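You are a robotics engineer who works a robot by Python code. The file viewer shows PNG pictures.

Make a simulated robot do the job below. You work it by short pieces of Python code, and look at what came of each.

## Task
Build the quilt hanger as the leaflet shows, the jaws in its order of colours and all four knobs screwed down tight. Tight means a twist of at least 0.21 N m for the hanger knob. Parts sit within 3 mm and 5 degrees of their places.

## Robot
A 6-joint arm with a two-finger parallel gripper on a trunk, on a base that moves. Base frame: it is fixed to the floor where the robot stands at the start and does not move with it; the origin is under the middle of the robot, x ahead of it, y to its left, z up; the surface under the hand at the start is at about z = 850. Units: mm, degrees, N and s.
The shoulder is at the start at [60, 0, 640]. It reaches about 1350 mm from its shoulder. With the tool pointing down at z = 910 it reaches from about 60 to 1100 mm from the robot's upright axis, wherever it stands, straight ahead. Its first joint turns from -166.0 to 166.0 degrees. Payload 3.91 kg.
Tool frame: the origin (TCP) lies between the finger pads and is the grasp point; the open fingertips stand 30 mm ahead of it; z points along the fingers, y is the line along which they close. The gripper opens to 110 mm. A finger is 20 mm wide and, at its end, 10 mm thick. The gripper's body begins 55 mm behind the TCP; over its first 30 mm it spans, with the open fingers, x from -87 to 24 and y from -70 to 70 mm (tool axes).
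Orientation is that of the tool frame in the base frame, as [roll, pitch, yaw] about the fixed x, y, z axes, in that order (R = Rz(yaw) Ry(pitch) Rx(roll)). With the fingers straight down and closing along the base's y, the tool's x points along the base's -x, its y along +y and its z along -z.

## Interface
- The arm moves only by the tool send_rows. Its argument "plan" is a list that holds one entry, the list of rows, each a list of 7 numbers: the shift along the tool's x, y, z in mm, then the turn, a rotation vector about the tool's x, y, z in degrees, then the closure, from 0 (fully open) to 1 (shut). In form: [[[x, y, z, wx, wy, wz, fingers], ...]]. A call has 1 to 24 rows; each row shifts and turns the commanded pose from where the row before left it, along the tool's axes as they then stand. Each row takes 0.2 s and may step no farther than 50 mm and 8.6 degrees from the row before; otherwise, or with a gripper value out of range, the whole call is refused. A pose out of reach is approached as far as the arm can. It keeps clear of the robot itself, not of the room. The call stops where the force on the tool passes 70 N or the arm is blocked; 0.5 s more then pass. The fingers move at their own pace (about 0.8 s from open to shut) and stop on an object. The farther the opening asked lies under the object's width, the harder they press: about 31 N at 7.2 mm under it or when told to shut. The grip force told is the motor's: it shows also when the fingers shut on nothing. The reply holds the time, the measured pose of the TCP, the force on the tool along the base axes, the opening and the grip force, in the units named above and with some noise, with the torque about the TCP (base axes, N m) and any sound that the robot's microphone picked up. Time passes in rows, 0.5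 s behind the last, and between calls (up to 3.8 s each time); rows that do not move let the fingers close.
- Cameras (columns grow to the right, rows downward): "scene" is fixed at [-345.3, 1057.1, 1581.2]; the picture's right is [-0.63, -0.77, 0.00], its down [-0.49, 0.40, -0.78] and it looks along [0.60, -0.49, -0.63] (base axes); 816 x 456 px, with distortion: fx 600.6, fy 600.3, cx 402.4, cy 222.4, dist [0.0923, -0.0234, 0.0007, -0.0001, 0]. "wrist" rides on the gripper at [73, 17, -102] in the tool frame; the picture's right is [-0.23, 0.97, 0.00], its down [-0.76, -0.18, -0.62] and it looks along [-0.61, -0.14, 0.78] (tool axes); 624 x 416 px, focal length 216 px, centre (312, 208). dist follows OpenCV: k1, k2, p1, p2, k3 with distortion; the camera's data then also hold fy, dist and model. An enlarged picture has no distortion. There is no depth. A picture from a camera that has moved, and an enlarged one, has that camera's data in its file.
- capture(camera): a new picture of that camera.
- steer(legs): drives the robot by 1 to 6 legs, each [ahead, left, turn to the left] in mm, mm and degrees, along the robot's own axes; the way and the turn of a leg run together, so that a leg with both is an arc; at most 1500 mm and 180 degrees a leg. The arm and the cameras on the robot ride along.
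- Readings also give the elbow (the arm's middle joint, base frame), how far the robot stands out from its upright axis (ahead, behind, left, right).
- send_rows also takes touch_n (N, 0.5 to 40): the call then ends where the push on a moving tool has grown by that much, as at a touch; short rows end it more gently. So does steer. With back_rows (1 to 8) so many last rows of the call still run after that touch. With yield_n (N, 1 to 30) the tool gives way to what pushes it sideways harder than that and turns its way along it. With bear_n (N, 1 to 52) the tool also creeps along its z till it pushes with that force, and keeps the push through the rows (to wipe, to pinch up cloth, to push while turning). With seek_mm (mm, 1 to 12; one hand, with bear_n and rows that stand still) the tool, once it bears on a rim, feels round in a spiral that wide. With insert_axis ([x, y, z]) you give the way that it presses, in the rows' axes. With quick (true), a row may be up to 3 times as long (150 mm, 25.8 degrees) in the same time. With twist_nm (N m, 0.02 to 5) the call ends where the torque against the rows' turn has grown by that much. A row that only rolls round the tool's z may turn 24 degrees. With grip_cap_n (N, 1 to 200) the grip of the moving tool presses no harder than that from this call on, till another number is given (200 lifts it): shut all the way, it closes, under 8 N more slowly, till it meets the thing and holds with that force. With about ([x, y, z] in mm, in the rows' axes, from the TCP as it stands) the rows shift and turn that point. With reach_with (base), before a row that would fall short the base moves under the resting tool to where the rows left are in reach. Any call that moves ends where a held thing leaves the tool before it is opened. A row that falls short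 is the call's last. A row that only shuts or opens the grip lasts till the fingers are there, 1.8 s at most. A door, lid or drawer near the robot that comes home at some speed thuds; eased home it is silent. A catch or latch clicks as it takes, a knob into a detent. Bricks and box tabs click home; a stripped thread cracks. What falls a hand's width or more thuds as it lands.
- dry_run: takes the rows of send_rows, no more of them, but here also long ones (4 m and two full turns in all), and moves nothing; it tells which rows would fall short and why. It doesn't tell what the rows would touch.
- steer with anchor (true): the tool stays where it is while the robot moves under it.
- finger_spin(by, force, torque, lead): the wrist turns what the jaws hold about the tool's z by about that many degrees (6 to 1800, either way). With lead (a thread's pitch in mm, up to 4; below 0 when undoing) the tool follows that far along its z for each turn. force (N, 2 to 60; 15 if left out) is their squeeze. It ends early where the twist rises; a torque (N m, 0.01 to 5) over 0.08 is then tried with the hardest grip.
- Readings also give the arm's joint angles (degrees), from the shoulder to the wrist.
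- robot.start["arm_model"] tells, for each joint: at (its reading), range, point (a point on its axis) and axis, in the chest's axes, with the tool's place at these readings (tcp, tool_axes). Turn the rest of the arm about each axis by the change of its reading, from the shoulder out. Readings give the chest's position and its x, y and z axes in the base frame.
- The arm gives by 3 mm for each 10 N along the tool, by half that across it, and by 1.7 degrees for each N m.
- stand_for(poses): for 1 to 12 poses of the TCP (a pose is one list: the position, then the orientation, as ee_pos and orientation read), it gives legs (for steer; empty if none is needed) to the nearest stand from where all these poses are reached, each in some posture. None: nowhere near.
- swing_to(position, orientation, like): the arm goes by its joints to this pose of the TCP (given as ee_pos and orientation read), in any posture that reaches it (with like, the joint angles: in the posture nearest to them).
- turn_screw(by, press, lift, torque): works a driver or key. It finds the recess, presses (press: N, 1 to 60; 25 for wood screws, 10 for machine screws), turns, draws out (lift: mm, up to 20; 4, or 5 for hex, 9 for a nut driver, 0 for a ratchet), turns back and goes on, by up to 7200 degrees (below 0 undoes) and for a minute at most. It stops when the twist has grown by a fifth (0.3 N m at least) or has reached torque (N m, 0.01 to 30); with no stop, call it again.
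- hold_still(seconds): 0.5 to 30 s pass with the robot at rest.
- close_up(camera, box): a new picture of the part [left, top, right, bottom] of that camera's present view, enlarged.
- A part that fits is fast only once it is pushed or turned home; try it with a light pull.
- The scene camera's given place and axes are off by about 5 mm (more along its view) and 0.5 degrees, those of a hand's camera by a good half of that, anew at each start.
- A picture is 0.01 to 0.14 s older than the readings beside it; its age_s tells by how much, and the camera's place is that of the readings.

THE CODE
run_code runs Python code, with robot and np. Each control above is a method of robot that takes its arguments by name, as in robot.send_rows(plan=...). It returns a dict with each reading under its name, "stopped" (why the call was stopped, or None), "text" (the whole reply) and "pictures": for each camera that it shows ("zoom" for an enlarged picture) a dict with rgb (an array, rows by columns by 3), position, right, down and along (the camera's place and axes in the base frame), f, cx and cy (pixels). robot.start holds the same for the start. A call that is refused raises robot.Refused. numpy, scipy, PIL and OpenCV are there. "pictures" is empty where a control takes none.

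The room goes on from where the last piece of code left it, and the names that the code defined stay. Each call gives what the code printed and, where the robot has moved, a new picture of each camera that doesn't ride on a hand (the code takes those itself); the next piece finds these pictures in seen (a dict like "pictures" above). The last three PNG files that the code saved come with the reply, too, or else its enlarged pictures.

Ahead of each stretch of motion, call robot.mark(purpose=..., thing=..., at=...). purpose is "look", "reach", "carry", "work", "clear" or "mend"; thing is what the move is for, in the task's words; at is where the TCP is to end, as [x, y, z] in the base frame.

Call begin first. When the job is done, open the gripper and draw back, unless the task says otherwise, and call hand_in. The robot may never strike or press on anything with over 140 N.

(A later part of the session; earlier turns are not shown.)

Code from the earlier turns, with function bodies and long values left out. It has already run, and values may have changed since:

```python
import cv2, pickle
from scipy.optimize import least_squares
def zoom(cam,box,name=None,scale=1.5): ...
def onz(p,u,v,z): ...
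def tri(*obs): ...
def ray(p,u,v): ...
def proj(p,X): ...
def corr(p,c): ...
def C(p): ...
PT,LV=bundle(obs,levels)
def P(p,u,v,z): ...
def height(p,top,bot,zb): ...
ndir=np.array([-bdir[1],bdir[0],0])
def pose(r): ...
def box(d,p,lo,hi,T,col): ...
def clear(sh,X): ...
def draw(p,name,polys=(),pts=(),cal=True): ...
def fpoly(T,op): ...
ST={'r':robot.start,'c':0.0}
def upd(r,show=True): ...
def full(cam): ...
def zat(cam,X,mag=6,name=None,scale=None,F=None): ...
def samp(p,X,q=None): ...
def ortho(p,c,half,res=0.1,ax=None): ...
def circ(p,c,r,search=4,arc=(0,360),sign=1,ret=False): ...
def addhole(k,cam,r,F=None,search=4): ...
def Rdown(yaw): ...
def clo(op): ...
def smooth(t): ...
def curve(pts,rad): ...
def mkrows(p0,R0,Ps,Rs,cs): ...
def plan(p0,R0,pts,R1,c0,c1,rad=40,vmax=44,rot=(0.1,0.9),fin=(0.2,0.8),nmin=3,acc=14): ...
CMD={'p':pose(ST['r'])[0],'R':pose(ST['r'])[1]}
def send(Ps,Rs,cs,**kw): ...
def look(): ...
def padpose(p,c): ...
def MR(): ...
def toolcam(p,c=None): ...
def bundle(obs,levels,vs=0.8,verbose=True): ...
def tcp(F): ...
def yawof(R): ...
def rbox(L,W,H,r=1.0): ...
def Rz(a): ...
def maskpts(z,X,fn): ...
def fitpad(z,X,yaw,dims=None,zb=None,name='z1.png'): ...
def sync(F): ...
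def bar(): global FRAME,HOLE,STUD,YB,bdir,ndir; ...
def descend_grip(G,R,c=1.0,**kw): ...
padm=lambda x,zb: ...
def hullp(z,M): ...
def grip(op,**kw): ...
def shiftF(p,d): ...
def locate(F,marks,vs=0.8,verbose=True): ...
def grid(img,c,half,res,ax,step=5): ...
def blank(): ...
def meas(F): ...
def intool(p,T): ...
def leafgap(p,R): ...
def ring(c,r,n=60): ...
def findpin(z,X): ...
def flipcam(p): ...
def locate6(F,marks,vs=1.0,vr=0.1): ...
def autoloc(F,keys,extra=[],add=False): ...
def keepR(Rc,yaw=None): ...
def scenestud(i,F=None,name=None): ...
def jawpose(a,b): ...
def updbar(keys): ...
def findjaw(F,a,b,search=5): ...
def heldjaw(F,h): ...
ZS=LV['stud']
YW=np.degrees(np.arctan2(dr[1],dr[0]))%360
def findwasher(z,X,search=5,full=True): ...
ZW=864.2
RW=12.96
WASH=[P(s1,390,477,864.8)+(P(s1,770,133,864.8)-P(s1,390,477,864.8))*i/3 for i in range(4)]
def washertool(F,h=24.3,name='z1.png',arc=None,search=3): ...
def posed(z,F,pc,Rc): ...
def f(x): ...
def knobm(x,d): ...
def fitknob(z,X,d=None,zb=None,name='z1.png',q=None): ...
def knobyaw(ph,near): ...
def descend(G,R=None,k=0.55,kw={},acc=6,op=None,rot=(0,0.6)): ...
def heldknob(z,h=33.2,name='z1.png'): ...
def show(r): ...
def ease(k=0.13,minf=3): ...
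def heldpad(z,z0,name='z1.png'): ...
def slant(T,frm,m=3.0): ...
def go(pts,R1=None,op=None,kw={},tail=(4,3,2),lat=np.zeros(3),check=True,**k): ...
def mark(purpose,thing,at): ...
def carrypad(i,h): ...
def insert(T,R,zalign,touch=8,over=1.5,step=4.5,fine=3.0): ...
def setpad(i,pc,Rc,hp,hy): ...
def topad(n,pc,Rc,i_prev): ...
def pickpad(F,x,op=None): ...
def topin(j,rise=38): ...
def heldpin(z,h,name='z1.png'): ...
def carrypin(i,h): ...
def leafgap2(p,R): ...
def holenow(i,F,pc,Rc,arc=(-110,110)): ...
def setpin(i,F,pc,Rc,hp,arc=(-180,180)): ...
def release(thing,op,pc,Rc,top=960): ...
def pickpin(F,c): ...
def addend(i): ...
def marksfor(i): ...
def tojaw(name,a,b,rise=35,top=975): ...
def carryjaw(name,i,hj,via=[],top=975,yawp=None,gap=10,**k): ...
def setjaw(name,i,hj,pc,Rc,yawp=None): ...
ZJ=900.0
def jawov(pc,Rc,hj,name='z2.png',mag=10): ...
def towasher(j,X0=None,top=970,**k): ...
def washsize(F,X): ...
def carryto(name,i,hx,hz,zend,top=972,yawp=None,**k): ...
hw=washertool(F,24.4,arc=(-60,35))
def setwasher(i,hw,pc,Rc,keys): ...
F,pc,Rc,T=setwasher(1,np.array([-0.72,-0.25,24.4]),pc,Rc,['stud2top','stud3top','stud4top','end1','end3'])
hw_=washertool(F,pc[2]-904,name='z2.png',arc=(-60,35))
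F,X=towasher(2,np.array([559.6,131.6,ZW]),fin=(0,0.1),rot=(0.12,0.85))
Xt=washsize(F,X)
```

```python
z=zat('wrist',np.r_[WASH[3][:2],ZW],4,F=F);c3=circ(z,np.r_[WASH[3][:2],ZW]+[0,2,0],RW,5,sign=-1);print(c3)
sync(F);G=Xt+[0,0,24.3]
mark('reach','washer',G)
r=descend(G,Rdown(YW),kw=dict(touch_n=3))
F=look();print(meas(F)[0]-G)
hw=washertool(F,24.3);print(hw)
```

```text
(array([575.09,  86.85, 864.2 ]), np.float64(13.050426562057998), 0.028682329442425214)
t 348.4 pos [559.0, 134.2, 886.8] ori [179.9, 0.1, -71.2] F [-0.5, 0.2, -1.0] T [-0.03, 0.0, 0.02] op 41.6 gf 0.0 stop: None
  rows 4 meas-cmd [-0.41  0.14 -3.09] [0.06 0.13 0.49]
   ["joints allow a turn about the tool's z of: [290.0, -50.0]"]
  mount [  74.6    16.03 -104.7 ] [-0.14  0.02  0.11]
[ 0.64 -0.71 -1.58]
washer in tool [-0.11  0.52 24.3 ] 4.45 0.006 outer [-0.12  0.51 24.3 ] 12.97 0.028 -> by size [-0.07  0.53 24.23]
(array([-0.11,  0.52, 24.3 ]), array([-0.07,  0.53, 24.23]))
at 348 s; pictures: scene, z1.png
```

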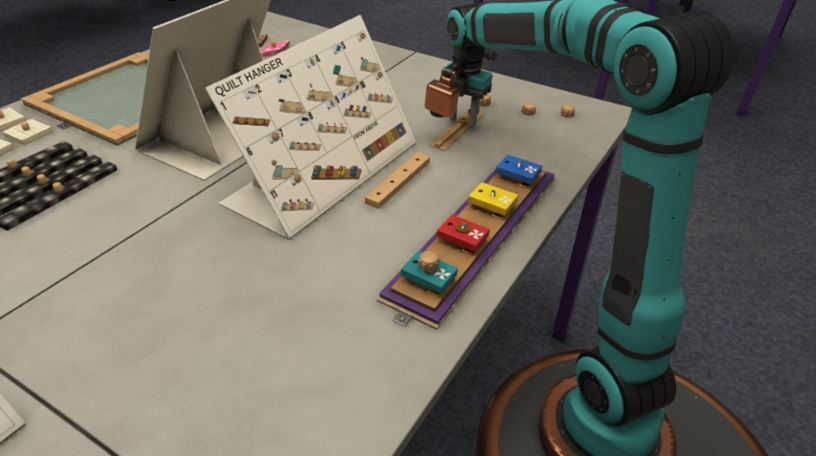

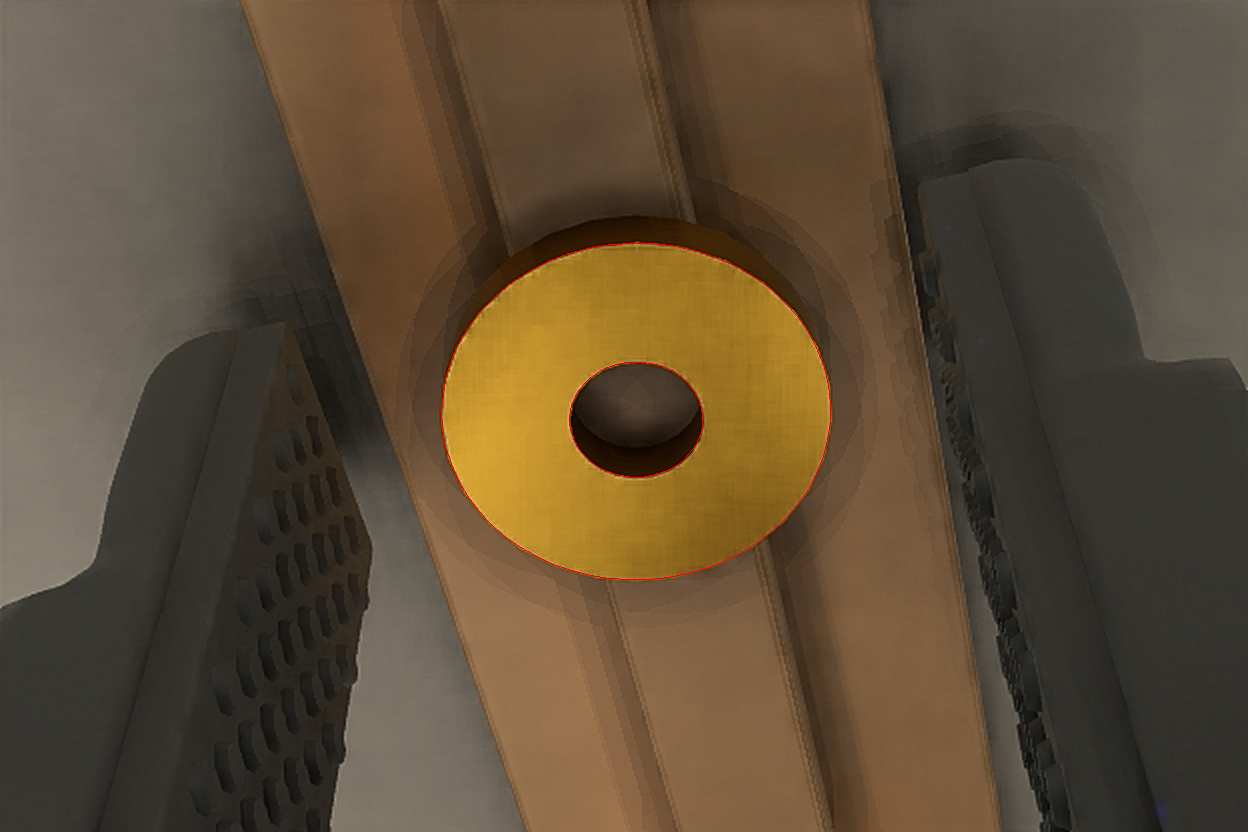

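```python
r=grip(18)
F=look();hw=washertool(F,24.25,arc=(-60,35));print(hw)
assert 24<r['opening']<27 and abs(hw[0][0])<2
F,T=carryto('washer',2,hw[0],ZS+40,ZJ+33)
pc,Rc=autoloc(F,['stud2top','stud4top','end2','end4'])
print(pc,pc-CMD['p'],T,yawof(Rc))
hw2=washertool(F,24.25,arc=(-60,35));print(hw2)
```

```text
t 348.9 pos [559.2, 134.3, 886.4] ori [179.8, 0.1, -71.2] F [0.7, -0.3, -0.5] T [-0.01, -0.01, -0.02] op 24.9 gf 22.0 stop: None
  rows 1 meas-cmd [-0.21  0.24 -3.49] [0.03 0.22 0.49]
   ['mean force: [-0.11, 0.04, -0.03]', "joints allow a turn about the tool's z of: [290.0, -50.0]"]
  mount [  74.63   16.12 -104.57] [-0.08 -0.02  0.11]
washer in tool [-0.38 -0.18 24.25] 4.48 0.039 outer [-0.13  0.07 24.25] 12.76 0.039 -> by size [-1.52 -0.44 26.17]
(array([-0.38, -0.18, 24.25]), array([-1.52, -0.44, 26.17]))
  leaflet gap 50 rows 21
t 353.5 pos [267.5, 333.1, 950.2] ori [-179.7, -0.4, -161.2] F [-0.1, 0.0, -0.2] T [0.04, 0.01, 0.0] op 24.9 gf 30.3 stop: None
  rows 21 meas-cmd [-1.55 -0.29 -0.53] [-0.41  0.28  0.59]
   ["joints allow a turn about the tool's z of: [180.0, -160.0]"]
  mount [  73.64   16.15 -103.57] [-0.23 -0.26  0.05]
    stud2top [-0.05  2.12] 3.01 0.005 True
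    stud4top [0.27 1.14] 2.99 0.006 True
    end2 [0.16 2.16] 4.93 0.044 True
    end4 [0.5  0.97] 4.87 0.039 True
  locate [ 0.27 -1.38 -0.62 -0.04  0.04 -0.01] res [-0.3  0.8 -1.3  0.5  0.3 -0.9  1.4 -0.7]
[267.71 330.86 951.06] [-1.34 -2.53  0.34] [266.22 335.51 933.  ] 198.77512467005684
washer in tool [-0.52  1.4  24.25] 5.0 0.509 outer [ 2.24  0.53 24.25] 12.2 0.027 -> by size [-5.1   0.46 32.  ]
(array([-0.52,  1.4 , 24.25]), array([-5.1 ,  0.46, 32.  ]))
at 353 s; pictures: scene, z1.png
```

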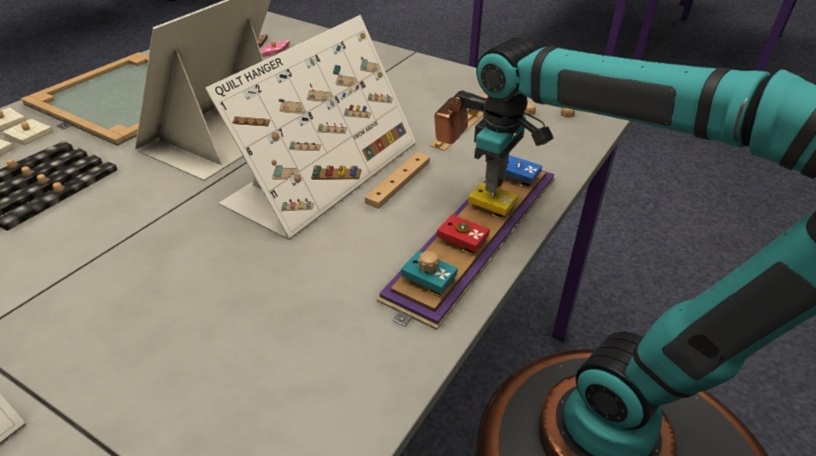

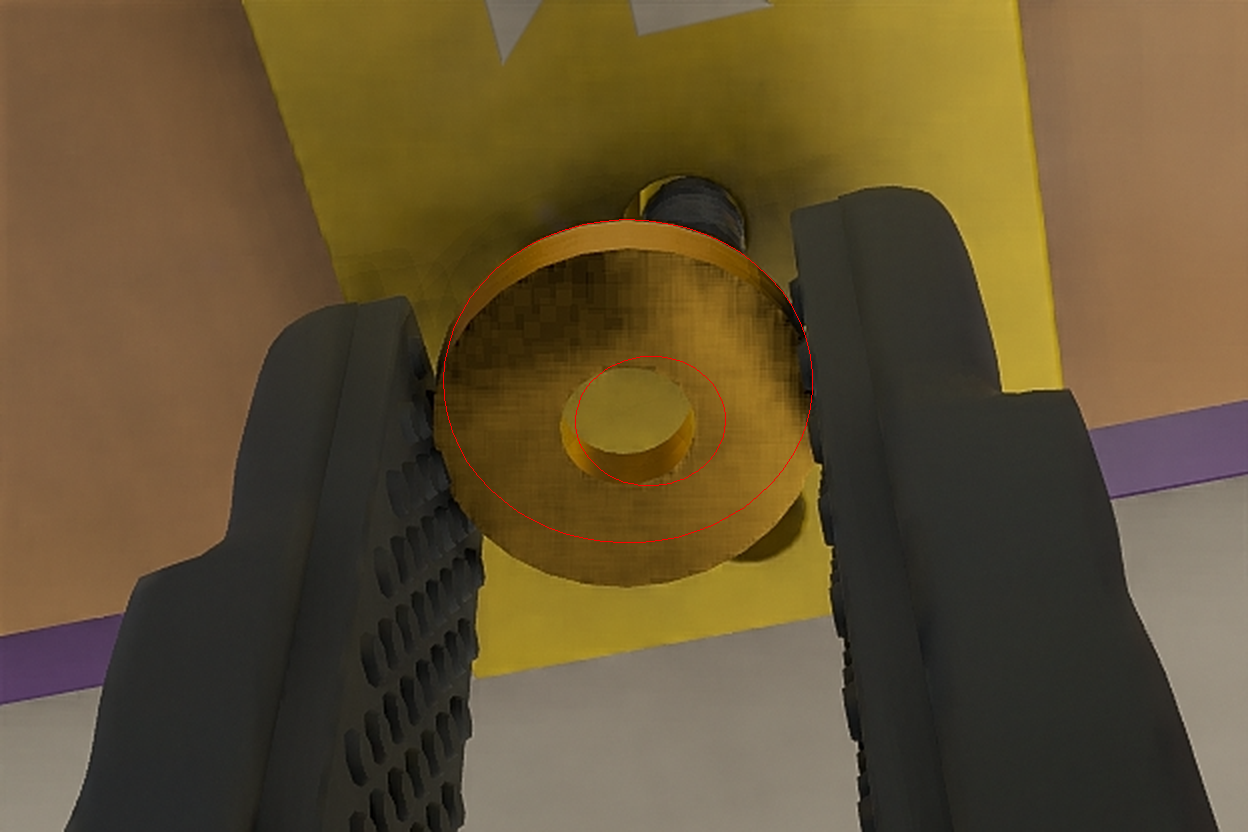

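```python
F,pc,Rc,T=setwasher(2,np.array([-0.4,-0.22,24.25]),pc,Rc,['stud2top','stud3top','stud4top','end2','end4'])
```

```text
t 355.5 pos [267.1, 337.4, 937.5] ori [-179.8, -0.3, -161.8] F [-0.9, -0.5, -0.6] T [0.0, 0.01, 0.02] op 24.9 gf 30.3 stop: stopped in row 8: the force on the tool changed by as much as was asked; the commanded pose now lies on the row's line, as far along as the tool got
  rows 8 meas-cmd [0.84 1.71 4.3 ] [ 0.03  0.08 -0.01]
   ["joints allow a turn about the tool's z of: [180.0, -160.0]", "stopped in row 8: the force on the tool changed by as much as was asked; the commanded pose now lies on the row's line, as far along as the tool got"]
[266.26 335.69 933.2 ]
  mount [  73.76   16.13 -103.67] [-0.15  0.07 -0.11]
    stud2top [-0.47  1.46] 3.0 0.008 True
    stud3top [0.01 0.87] 2.93 0.079 True
    stud4top [0.19 0.48] 2.99 0.006 True
    end2 [-0.33  1.45] 4.94 0.045 True
    end4 [0.35 0.38] 4.87 0.042 True
  locate [ 0.45 -0.68 -0.66 -0.02  0.   -0.09] res [-0.7  0.8  0.1 -1.3 -1.4  0.6  0.7 -0.1  1.4 -0.3]
[266.9  335.63 938.07] [ 0.64 -0.06  4.87] stopped in row 8: the force on the tool changed by as much as was asked; the commanded pose now lies on the row's line, as far along as the tool got
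at 355 s; pictures: scene, z1.png, z2.png
```

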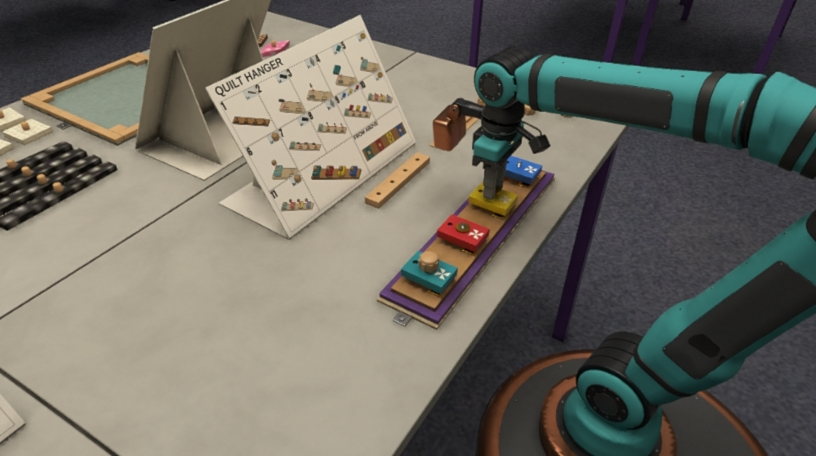

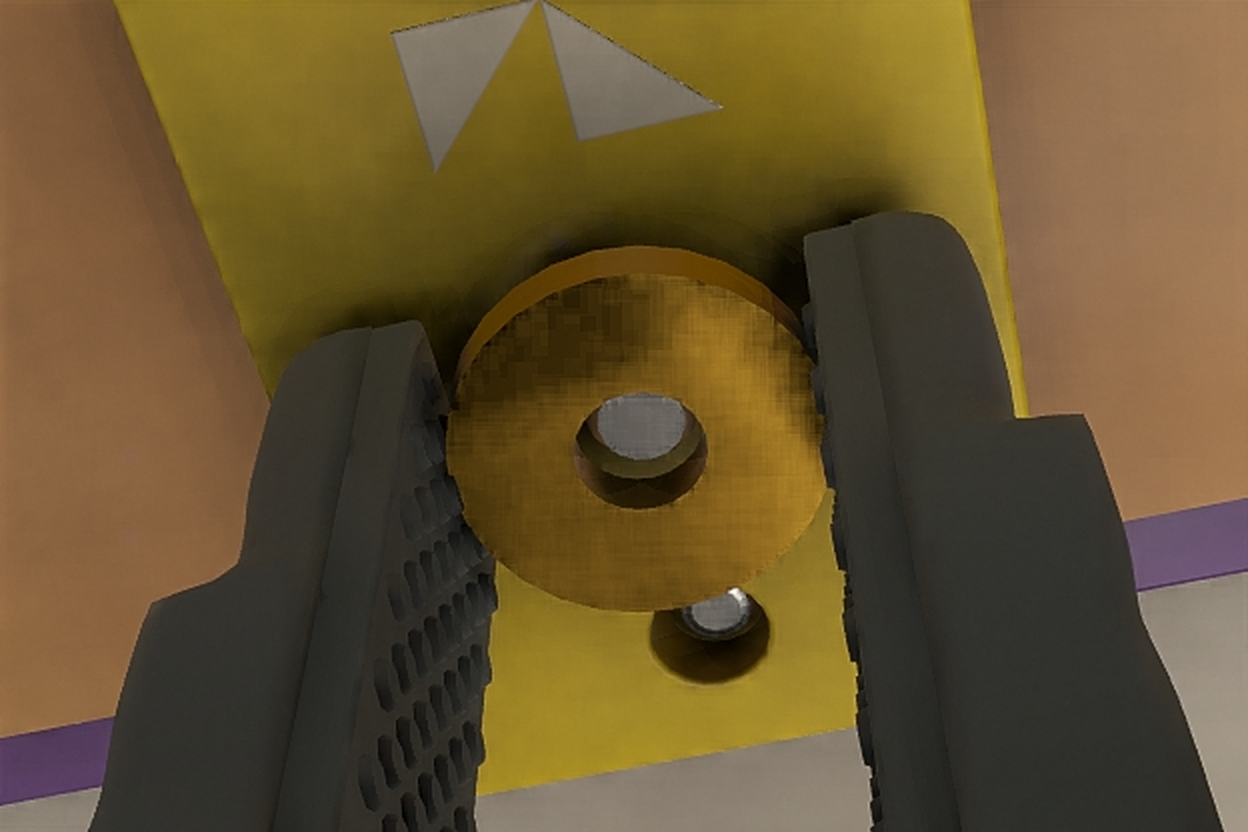

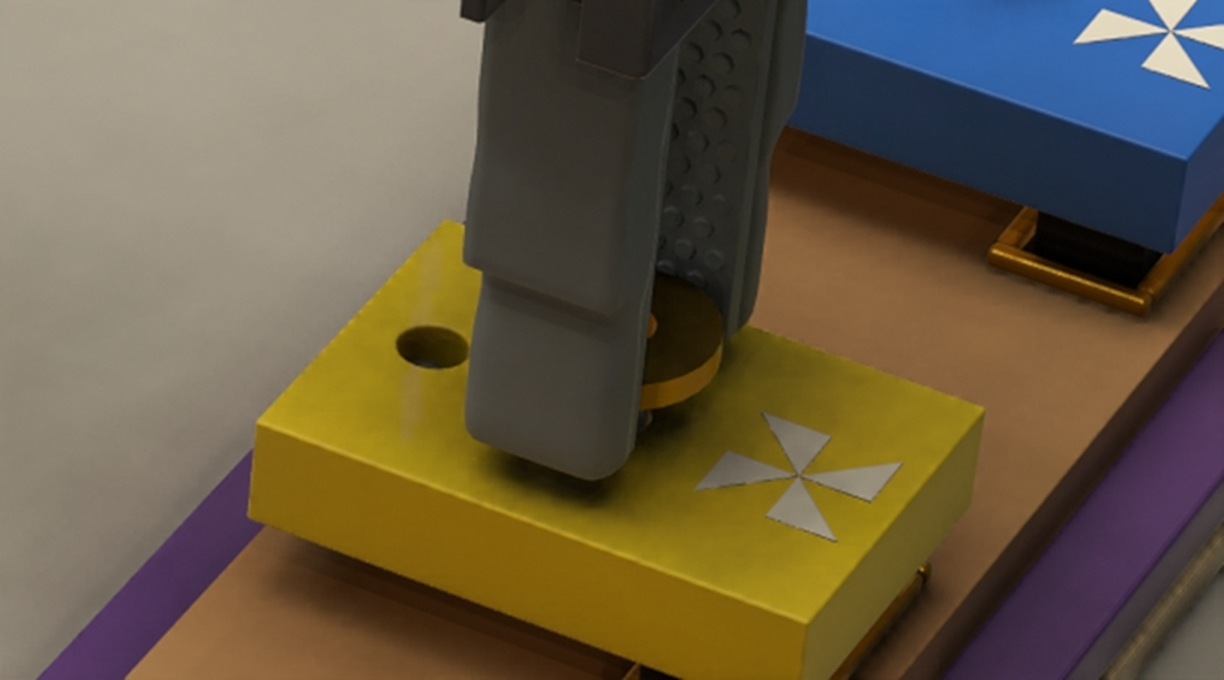

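```python
CMD['p'],CMD['R']=pc.copy(),Rc
mark('carry','washer',T)
Tx=T+[-0.3,0,0]
Ps=[np.r_[Tx[:2],pc[2]-0.3],np.r_[Tx[:2],pc[2]-1.8],np.r_[Tx[:2],pc[2]-3.4],np.r_[Tx[:2],T[2]]]
r=send(Ps,[Rc]*4,[ST['c']]*4,touch_n=7)
F=look();pc,Rc=autoloc(F,['stud2top','stud3top','stud4top','end2','end4']);print(pc,pc-T,r['stopped'])
zat('wrist',STUD[2]*[1,1,0]+[0,0,ZS],5,'z1.png',F=F)
```

```text
t 356.7 pos [265.5, 337.1, 932.0] ori [-179.8, -0.3, -162.2] F [2.0, 1.1, 0.7] T [0.01, 0.0, 0.03] op 24.9 gf 30.4 stop: None
  rows 4 meas-cmd [-0.46  1.41 -1.2 ] [ 0.06 -0.11 -0.46]
   ["joints allow a turn about the tool's z of: [180.0, -160.0]"]
  mount [  74.29   16.28 -104.07] [-0.16  0.    0.08]
    stud2top [-1.44  0.31] 2.97 0.007 True
    stud3top [-1.49  0.52] 2.98 0.003 True
    stud4top [-1.54  0.77] 2.97 0.02 True
    end2 [-1.42  0.27] 4.89 0.037 True
    end4 [-1.42  0.53] 4.85 0.039 True
  locate [ 1.37 -0.55  0.22  0.01  0.01 -0.  ] res [-0.6  0.4 -0.1  0.3 -1.2  0.4  0.8 -0.4  1.4 -0.8]
[265.77 335.39 933.93] [-0.49 -0.3   0.73] None
at 357 s; pictures: scene, z1.png
```

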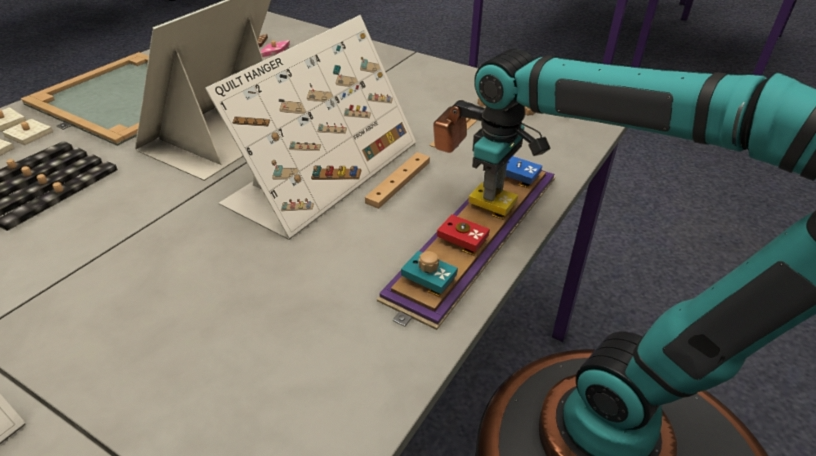

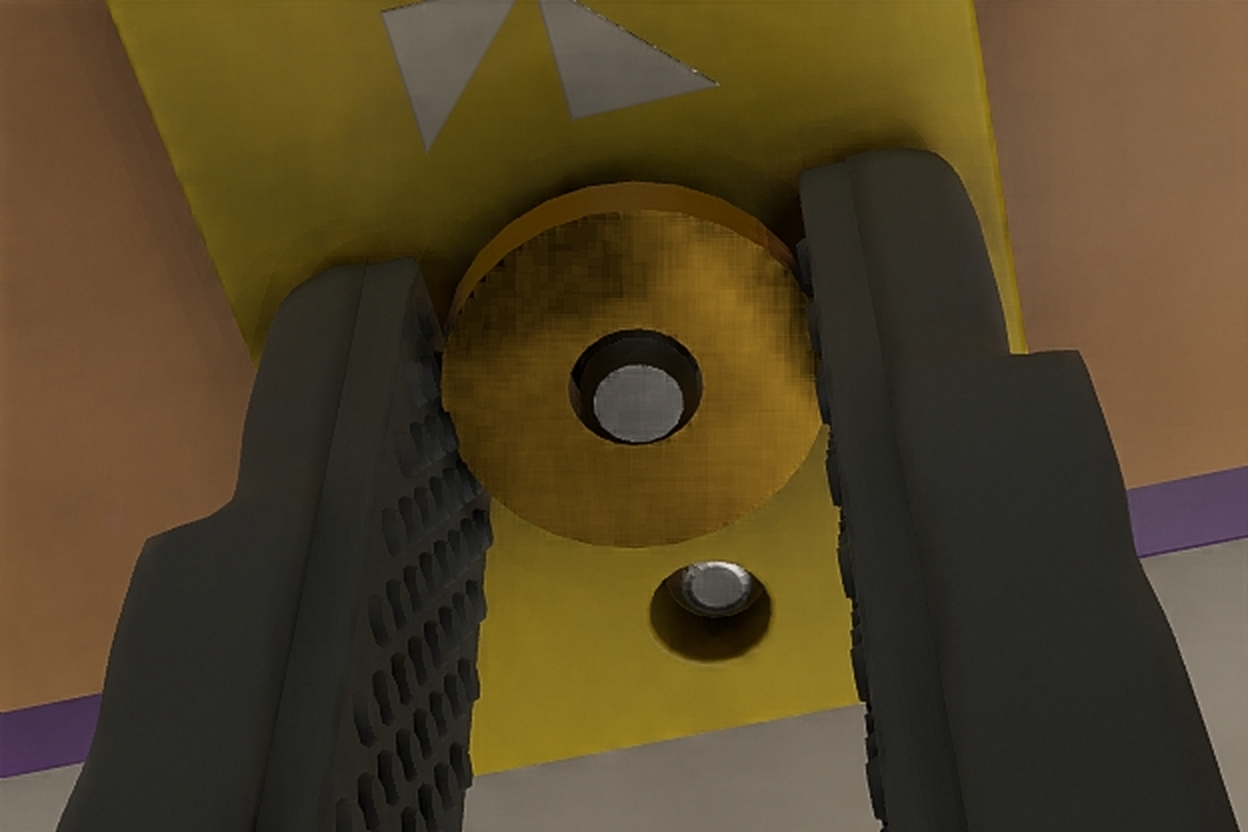

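```python
release('washer',42,pc,Rc)
F=look();zat('wrist',STUD[2]*[1,1,0]+[0,0,ZS],5,'z3.png',F=F)
F,X=towasher(3,np.array([575.4,84.6,ZW]),fin=(0,0.1),rot=(0.12,0.85))
Xt=washsize(F,X)
zat('scene',np.r_[STUD[2][:2],ZJ],8,'z2.png')
```

```text
t 357.4 pos [265.4, 336.7, 931.8] ori [-179.9, -0.3, -162.2] F [-0.6, 0.2, -0.6] T [0.02, -0.03, 0.01] op 41.8 gf 0.0 stop: None
  rows 1 meas-cmd [-0.37  1.31 -2.13] [ 0.1  -0.03  0.05]
   ['mean force: [0.51, 0.24, 0.0]', "joints allow a turn about the tool's z of: [180.0, -160.0]"]
  mount [  72.33   16.35 -104.45] [-0.22  0.01  0.04]
  leaflet gap 87 rows 22
t 362.6 pos [576.5, 88.0, 911.4] ori [-179.7, 0.1, -71.5] F [0.6, 0.5, -0.4] T [0.0, 0.0, -0.02] op 41.8 gf 0.0 stop: None
  rows 22 meas-cmd [ 1.1  3.4 -0.8] [ 0.19 -0.25  0.19]
   ["joints allow a turn about the tool's z of: [290.0, -40.0]"]
  mount [  75.44   17.7  -102.93] [-0.02 -0.08  0.02]
[ 1.41  0.99 -0.1 ]
washer (array([575.01,  85.59, 864.2 ]), np.float64(13.061609618110909), 0.02821081575904749) (array([575.  ,  85.58, 864.2 ]), np.float64(4.474459833393046), 0.01983274185442152)
[-0.39  0.99  0.  ]
by size [575.07  84.97 865.4 ] 13.065537135179921 0.03656057431551929
at 363 s; pictures: scene, z3.png, z1.png, z2.png
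```

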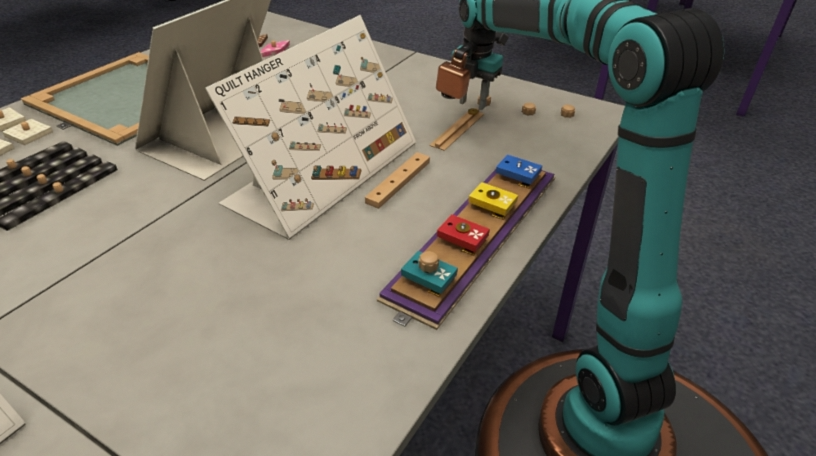

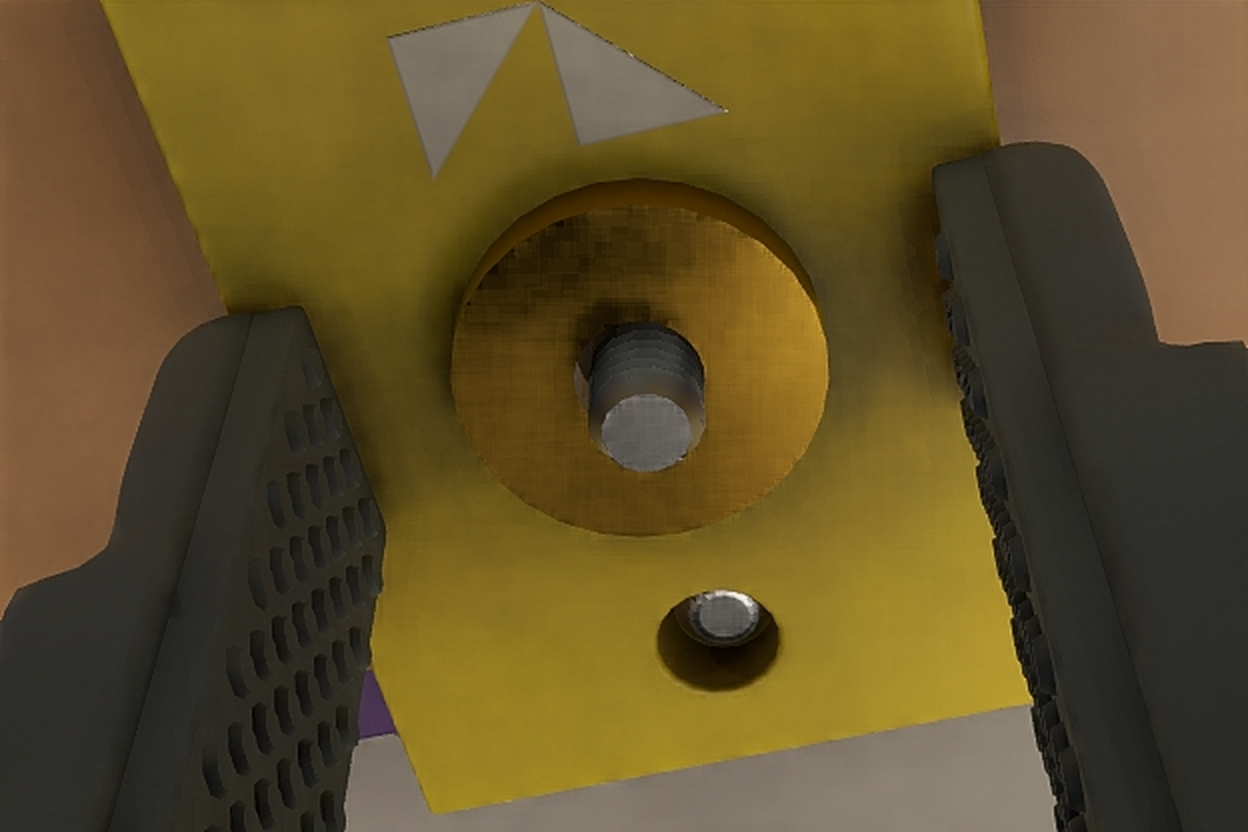

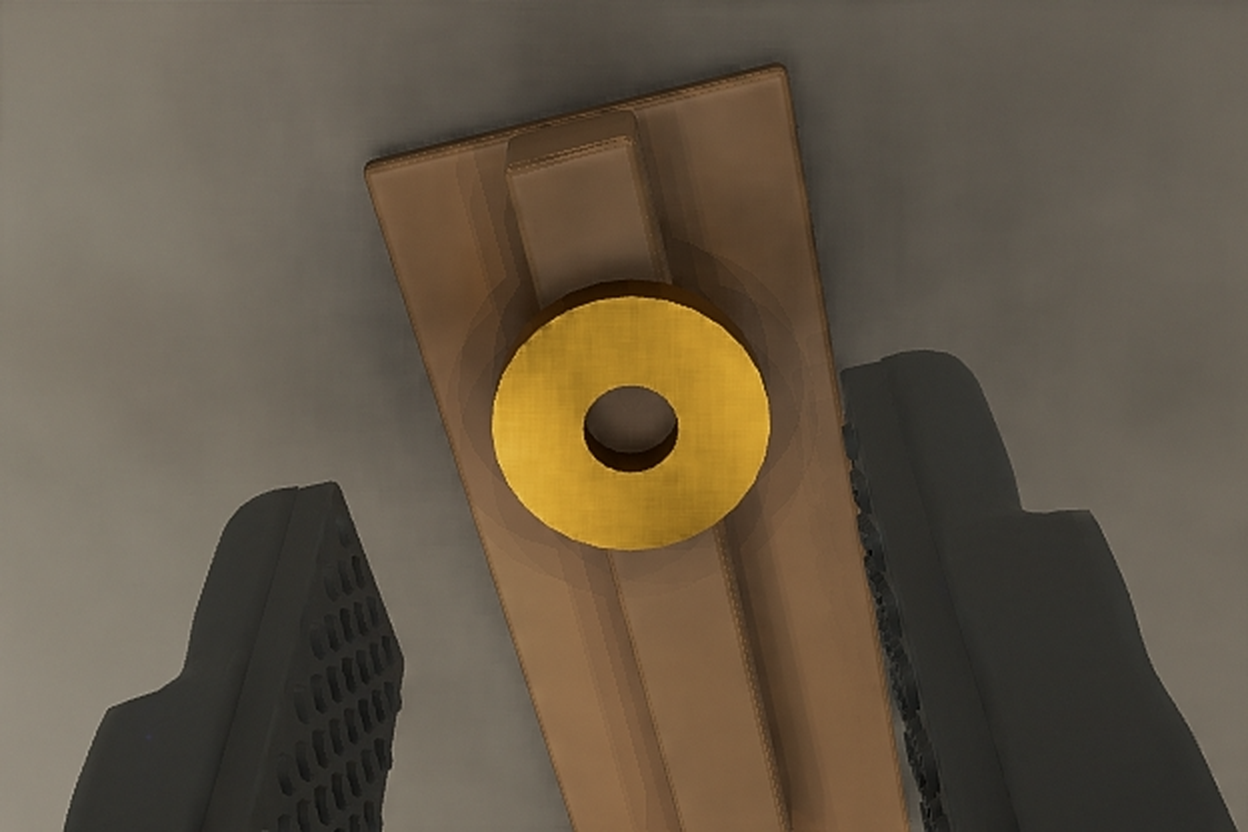

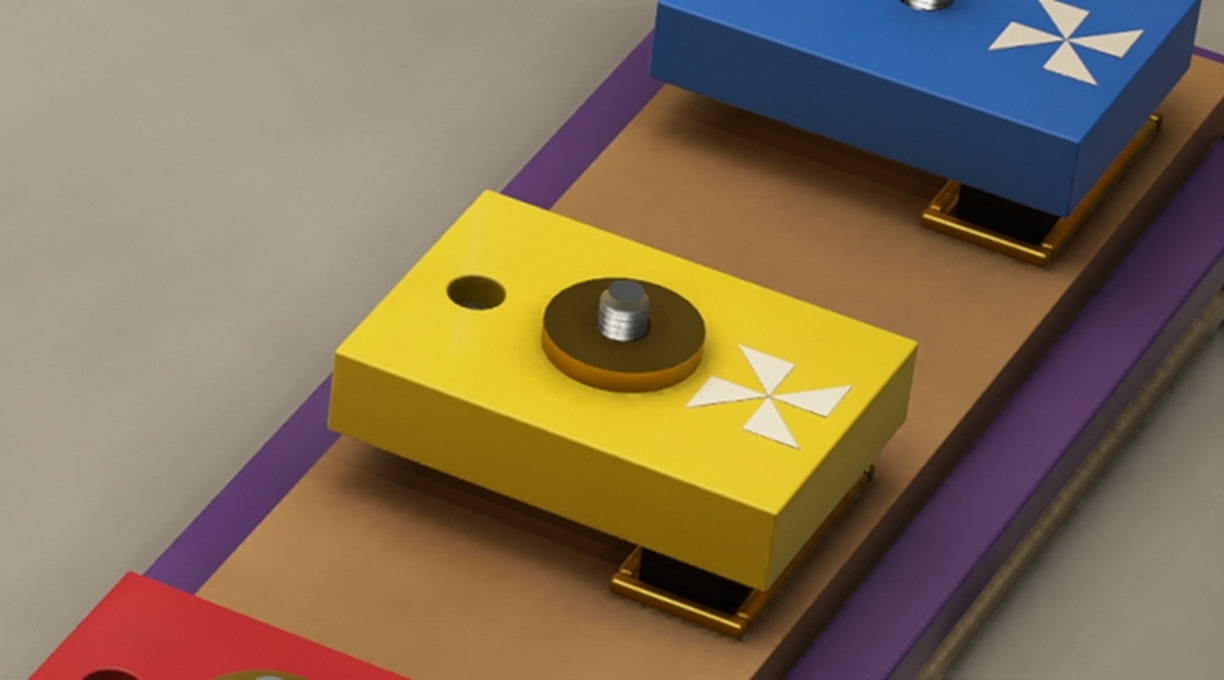

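```python
updbar(['stud2top','stud3top','stud4top'])
for i in(1,2,3): addend(i)
def starpx(z,X,win=14):
    s_=z['scale'];im=cv2.resize(z['rgb'],None,fx=s_,fy=s_,interpolation=cv2.INTER_CUBIC).astype(np.float32)
    g=im.min(-1)
    uv=np.array(proj(C(z),X),np.float32).reshape(1,1,2)
    for w in(3*win,2*win,win): uv=cv2.cornerSubPix(g,uv,(w,w),(-1,-1),(cv2.TERM_CRITERIA_EPS+cv2.TERM_CRITERIA_MAX_ITER,50,0.01))
    return uv.reshape(2).astype(float)
STAR={}
for i in range(4):
    Xs=np.r_[(STUD[i]-26.2*ndir)[:2],ZJ];z=zat('scene',Xs,10);uv=starpx(z,Xs,10)
    s=least_squares(lambda x:proj(C(z),np.r_[x,ZJ])-uv,Xs[:2]);STAR[i]=np.r_[s.x,ZJ];print(i,STAR[i]-Xs)
draw(z,'z2.png',pts=[(STAR[3],'red')])
sync(F);G=Xt+[0,0,24.3]
mark('reach','washer',G)
r=descend(G,Rdown(YW),kw=dict(touch_n=3))
F=look();print(meas(F)[0]-G)
hw=washertool(F,24.3);print(hw)
```

```text
stud2top [-0.04  0.03] 2.99 0.02 True
    stud3top [ 0.25 -0.2 ] 3.27 0.166 False
    stud4top [-0.    0.09] 2.99 0.038 True
  bar [-0.04  0.06  0.01] [-0.01  0.02  0.01 -0.02]
end2 [-0.49  0.94  0.  ] 4.805117369110284 0.029802986788480812
end3 [ 0.01 -0.4   0.  ] 4.759962239710317 0.03955906766462958
end4 [0.73 0.03 0.  ] 4.754706850297293 0.04044605234010623
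0 [-0.65  0.41  0.  ]
1 [-0.12  0.61  0.  ]
2 [ 0.51 -0.73  0.  ]
3 [ 1.32 -0.6   0.  ]
t 364.1 pos [575.0, 87.3, 888.0] ori [179.8, 0.0, -71.5] F [-0.9, -0.8, -0.7] T [0.01, 0.0, 0.01] op 41.8 gf 0.1 stop: None
  rows 4 meas-cmd [-0.07  2.33 -1.7 ] [-0.06  0.19  0.19]
   ["joints allow a turn about the tool's z of: [290.0, -40.0]"]
  mount [  73.     18.25 -102.74] [-0.13  0.05 -0.  ]
[-0.8   1.97 -1.48]
washer in tool [ 1.07  0.41 24.3 ] 4.44 0.008 outer [ 1.06  0.39 24.3 ] 12.94 0.033 -> by size [ 0.97  0.38 24.48]
(array([ 1.07,  0.41, 24.3 ]), array([ 0.97,  0.38, 24.48]))
at 364 s; pictures: scene, z2.png, z1.png
```

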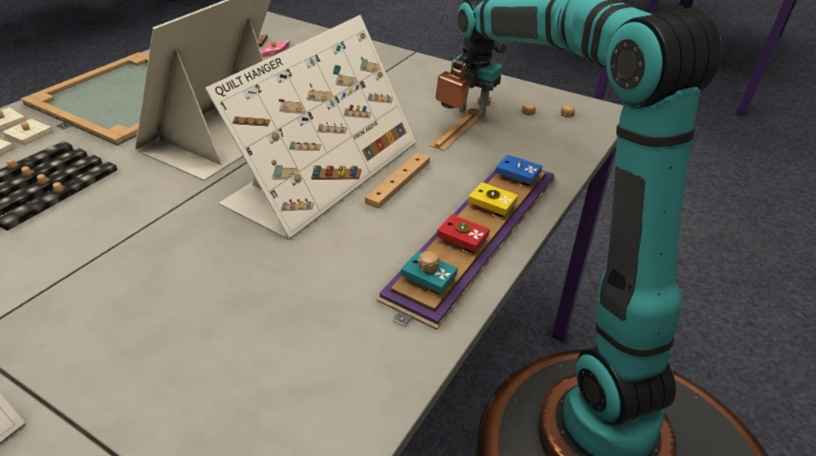

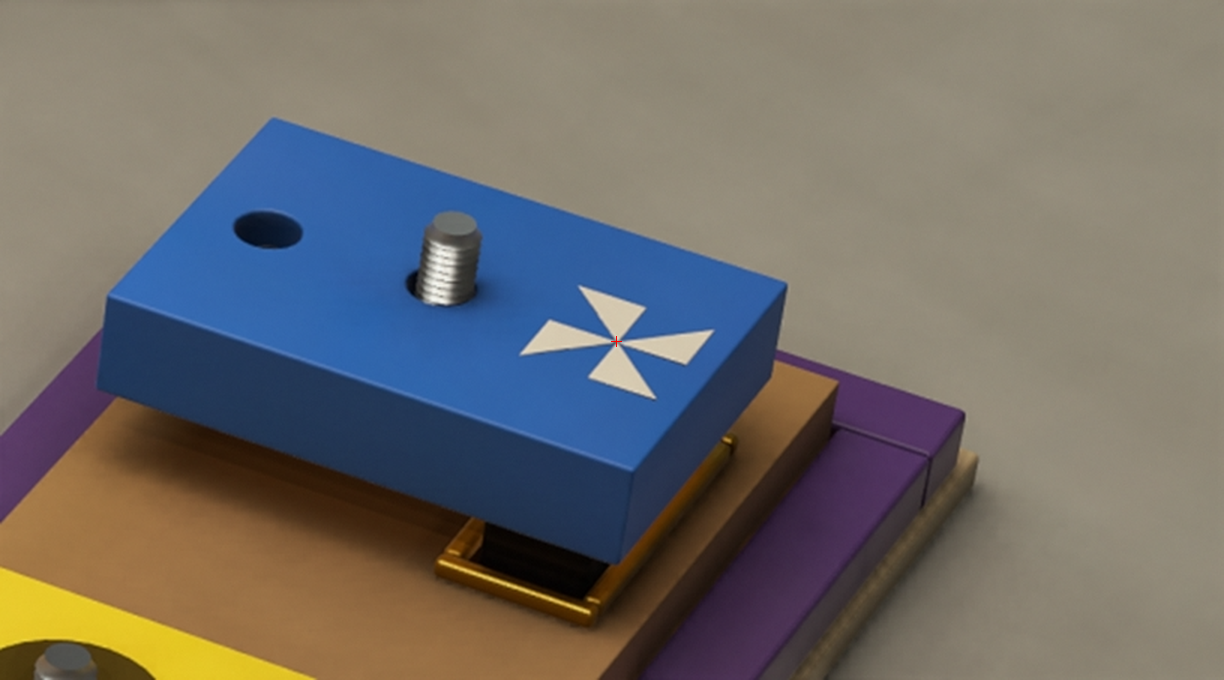

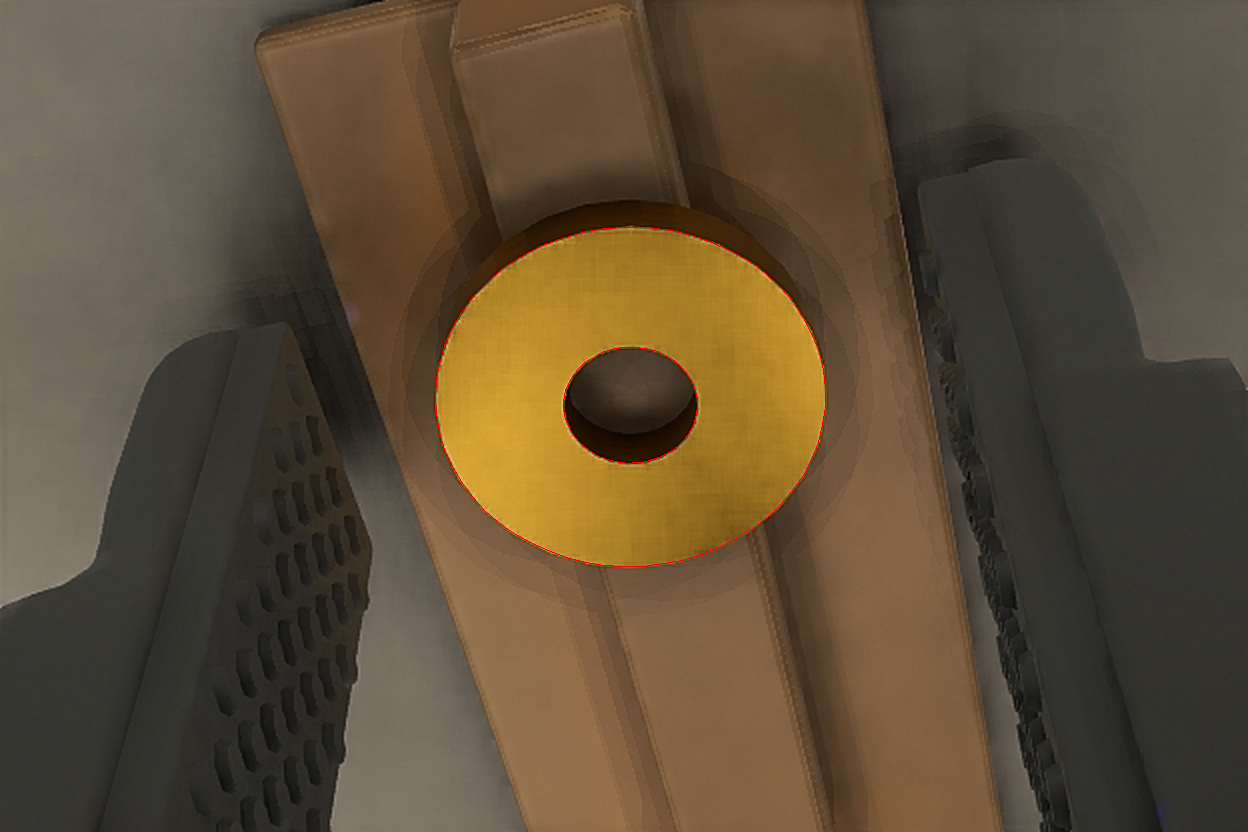

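```python
r=grip(18)
F=look();hw=washertool(F,24.45,arc=(-60,35));print(hw)
assert 24<r['opening']<27 and abs(hw[0][0])<2
F,T=carryto('washer',3,hw[0],ZS+42,ZJ+33)
def starmarks(F,ids):
    out=[]
    for i in ids:
        u,v=proj(C(F),STAR[i])
        if not(15<u<609 and 15<v<401): continue
        z=zat('wrist',STAR[i],5,F=F);uv=starpx(z,STAR[i],14);print('    star',i,uv-proj(C(z),STAR[i]));out.append((z,STAR[i],uv))
    return out
pc,Rc=autoloc(F,['stud3top','stud4top','end3','end4'],extra=starmarks(F,[2,3]))
print(pc,pc-CMD['p'],T,yawof(Rc))
z2=zat('wrist',PT['barc4'],6,F=F);draw(posed(z2,F,pc,Rc),'z2.png',pts=[(PT['barc4'],'red')],cal=False)
hw2=washertool(F,24.45,arc=(-60,35));print(hw2)
z=zat('wrist',np.r_[STUD[3][:2],ZS],5,F=F);draw(posed(z,F,pc,Rc),'z3.png',[(ring(np.r_[STUD[3][:2],zz],rr),'red') for zz,rr in((ZS+.18,3),(ZS-1,4),(ZJ,4))],[(STAR[3],'red')],cal=False)
```

```text
t 364.7 pos [575.0, 87.5, 888.1] ori [179.7, 0.1, -71.5] F [0.1, -0.1, 0.3] T [0.03, 0.01, 0.0] op 24.9 gf 22.4 stop: None
  rows 1 meas-cmd [-0.07  2.53 -1.6 ] [0.   0.32 0.19]
   ['mean force: [0.16, 0.24, 0.16]', "joints allow a turn about the tool's z of: [290.0, -40.0]"]
  mount [  72.47   18.83 -102.43] [-0.07  0.1  -0.  ]
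washer in tool [ 0.89 -0.2  24.45] 4.47 0.004 outer [ 1.04 -0.06 24.45] 12.87 0.033 -> by size [ 0.36 -0.32 25.36]
(array([ 0.89, -0.2 , 24.45]), array([ 0.36, -0.32, 25.36]))
  leaflet gap 81 rows 21
t 370.0 pos [306.9, 222.1, 951.8] ori [180.0, -0.3, -161.8] F [0.4, 0.2, 0.2] T [-0.04, -0.02, 0.0] op 25.2 gf 30.7 stop: None
  rows 21 meas-cmd [-0.11  3.3  -0.93] [-0.09  0.28 -0.01]
   ["joints allow a turn about the tool's z of: [200.0, -140.0]"]
  mount [  73.47   16.08 -103.02] [-0.22  0.01 -0.04]
    star 2 [ 28.94 -10.4 ]
    star 3 [26.19 -3.96]
    stud3top [-0.61  1.33] 2.98 0.008 True
    stud4top [-2.57 -1.76] 2.85 0.399 False
    end3 [-0.48  1.24] 4.8 0.07 True
    end4 [-1.62 -2.29] 5.04 0.362 False
  locate [ 0.32 -1.74  0.3   0.02 -0.03 -0.04] res [-2.   3.1 -1.2 -1.2  0.5  0.7  3.7 -2.2]
[307.   219.5  952.78] [-0.02  0.7   0.06] [305.   221.71 933.  ] 198.23087522104075
washer in tool [ 0.85 -0.19 24.45] 4.47 0.042 outer [ 2.07  1.02 24.45] 11.34 0.136 -> by size [-9.51 -2.61 42.34]
(array([ 0.85, -0.19, 24.45]), array([-9.51, -2.61, 42.34]))
at 370 s; pictures: scene, z2.png, z1.png, z3.png
```

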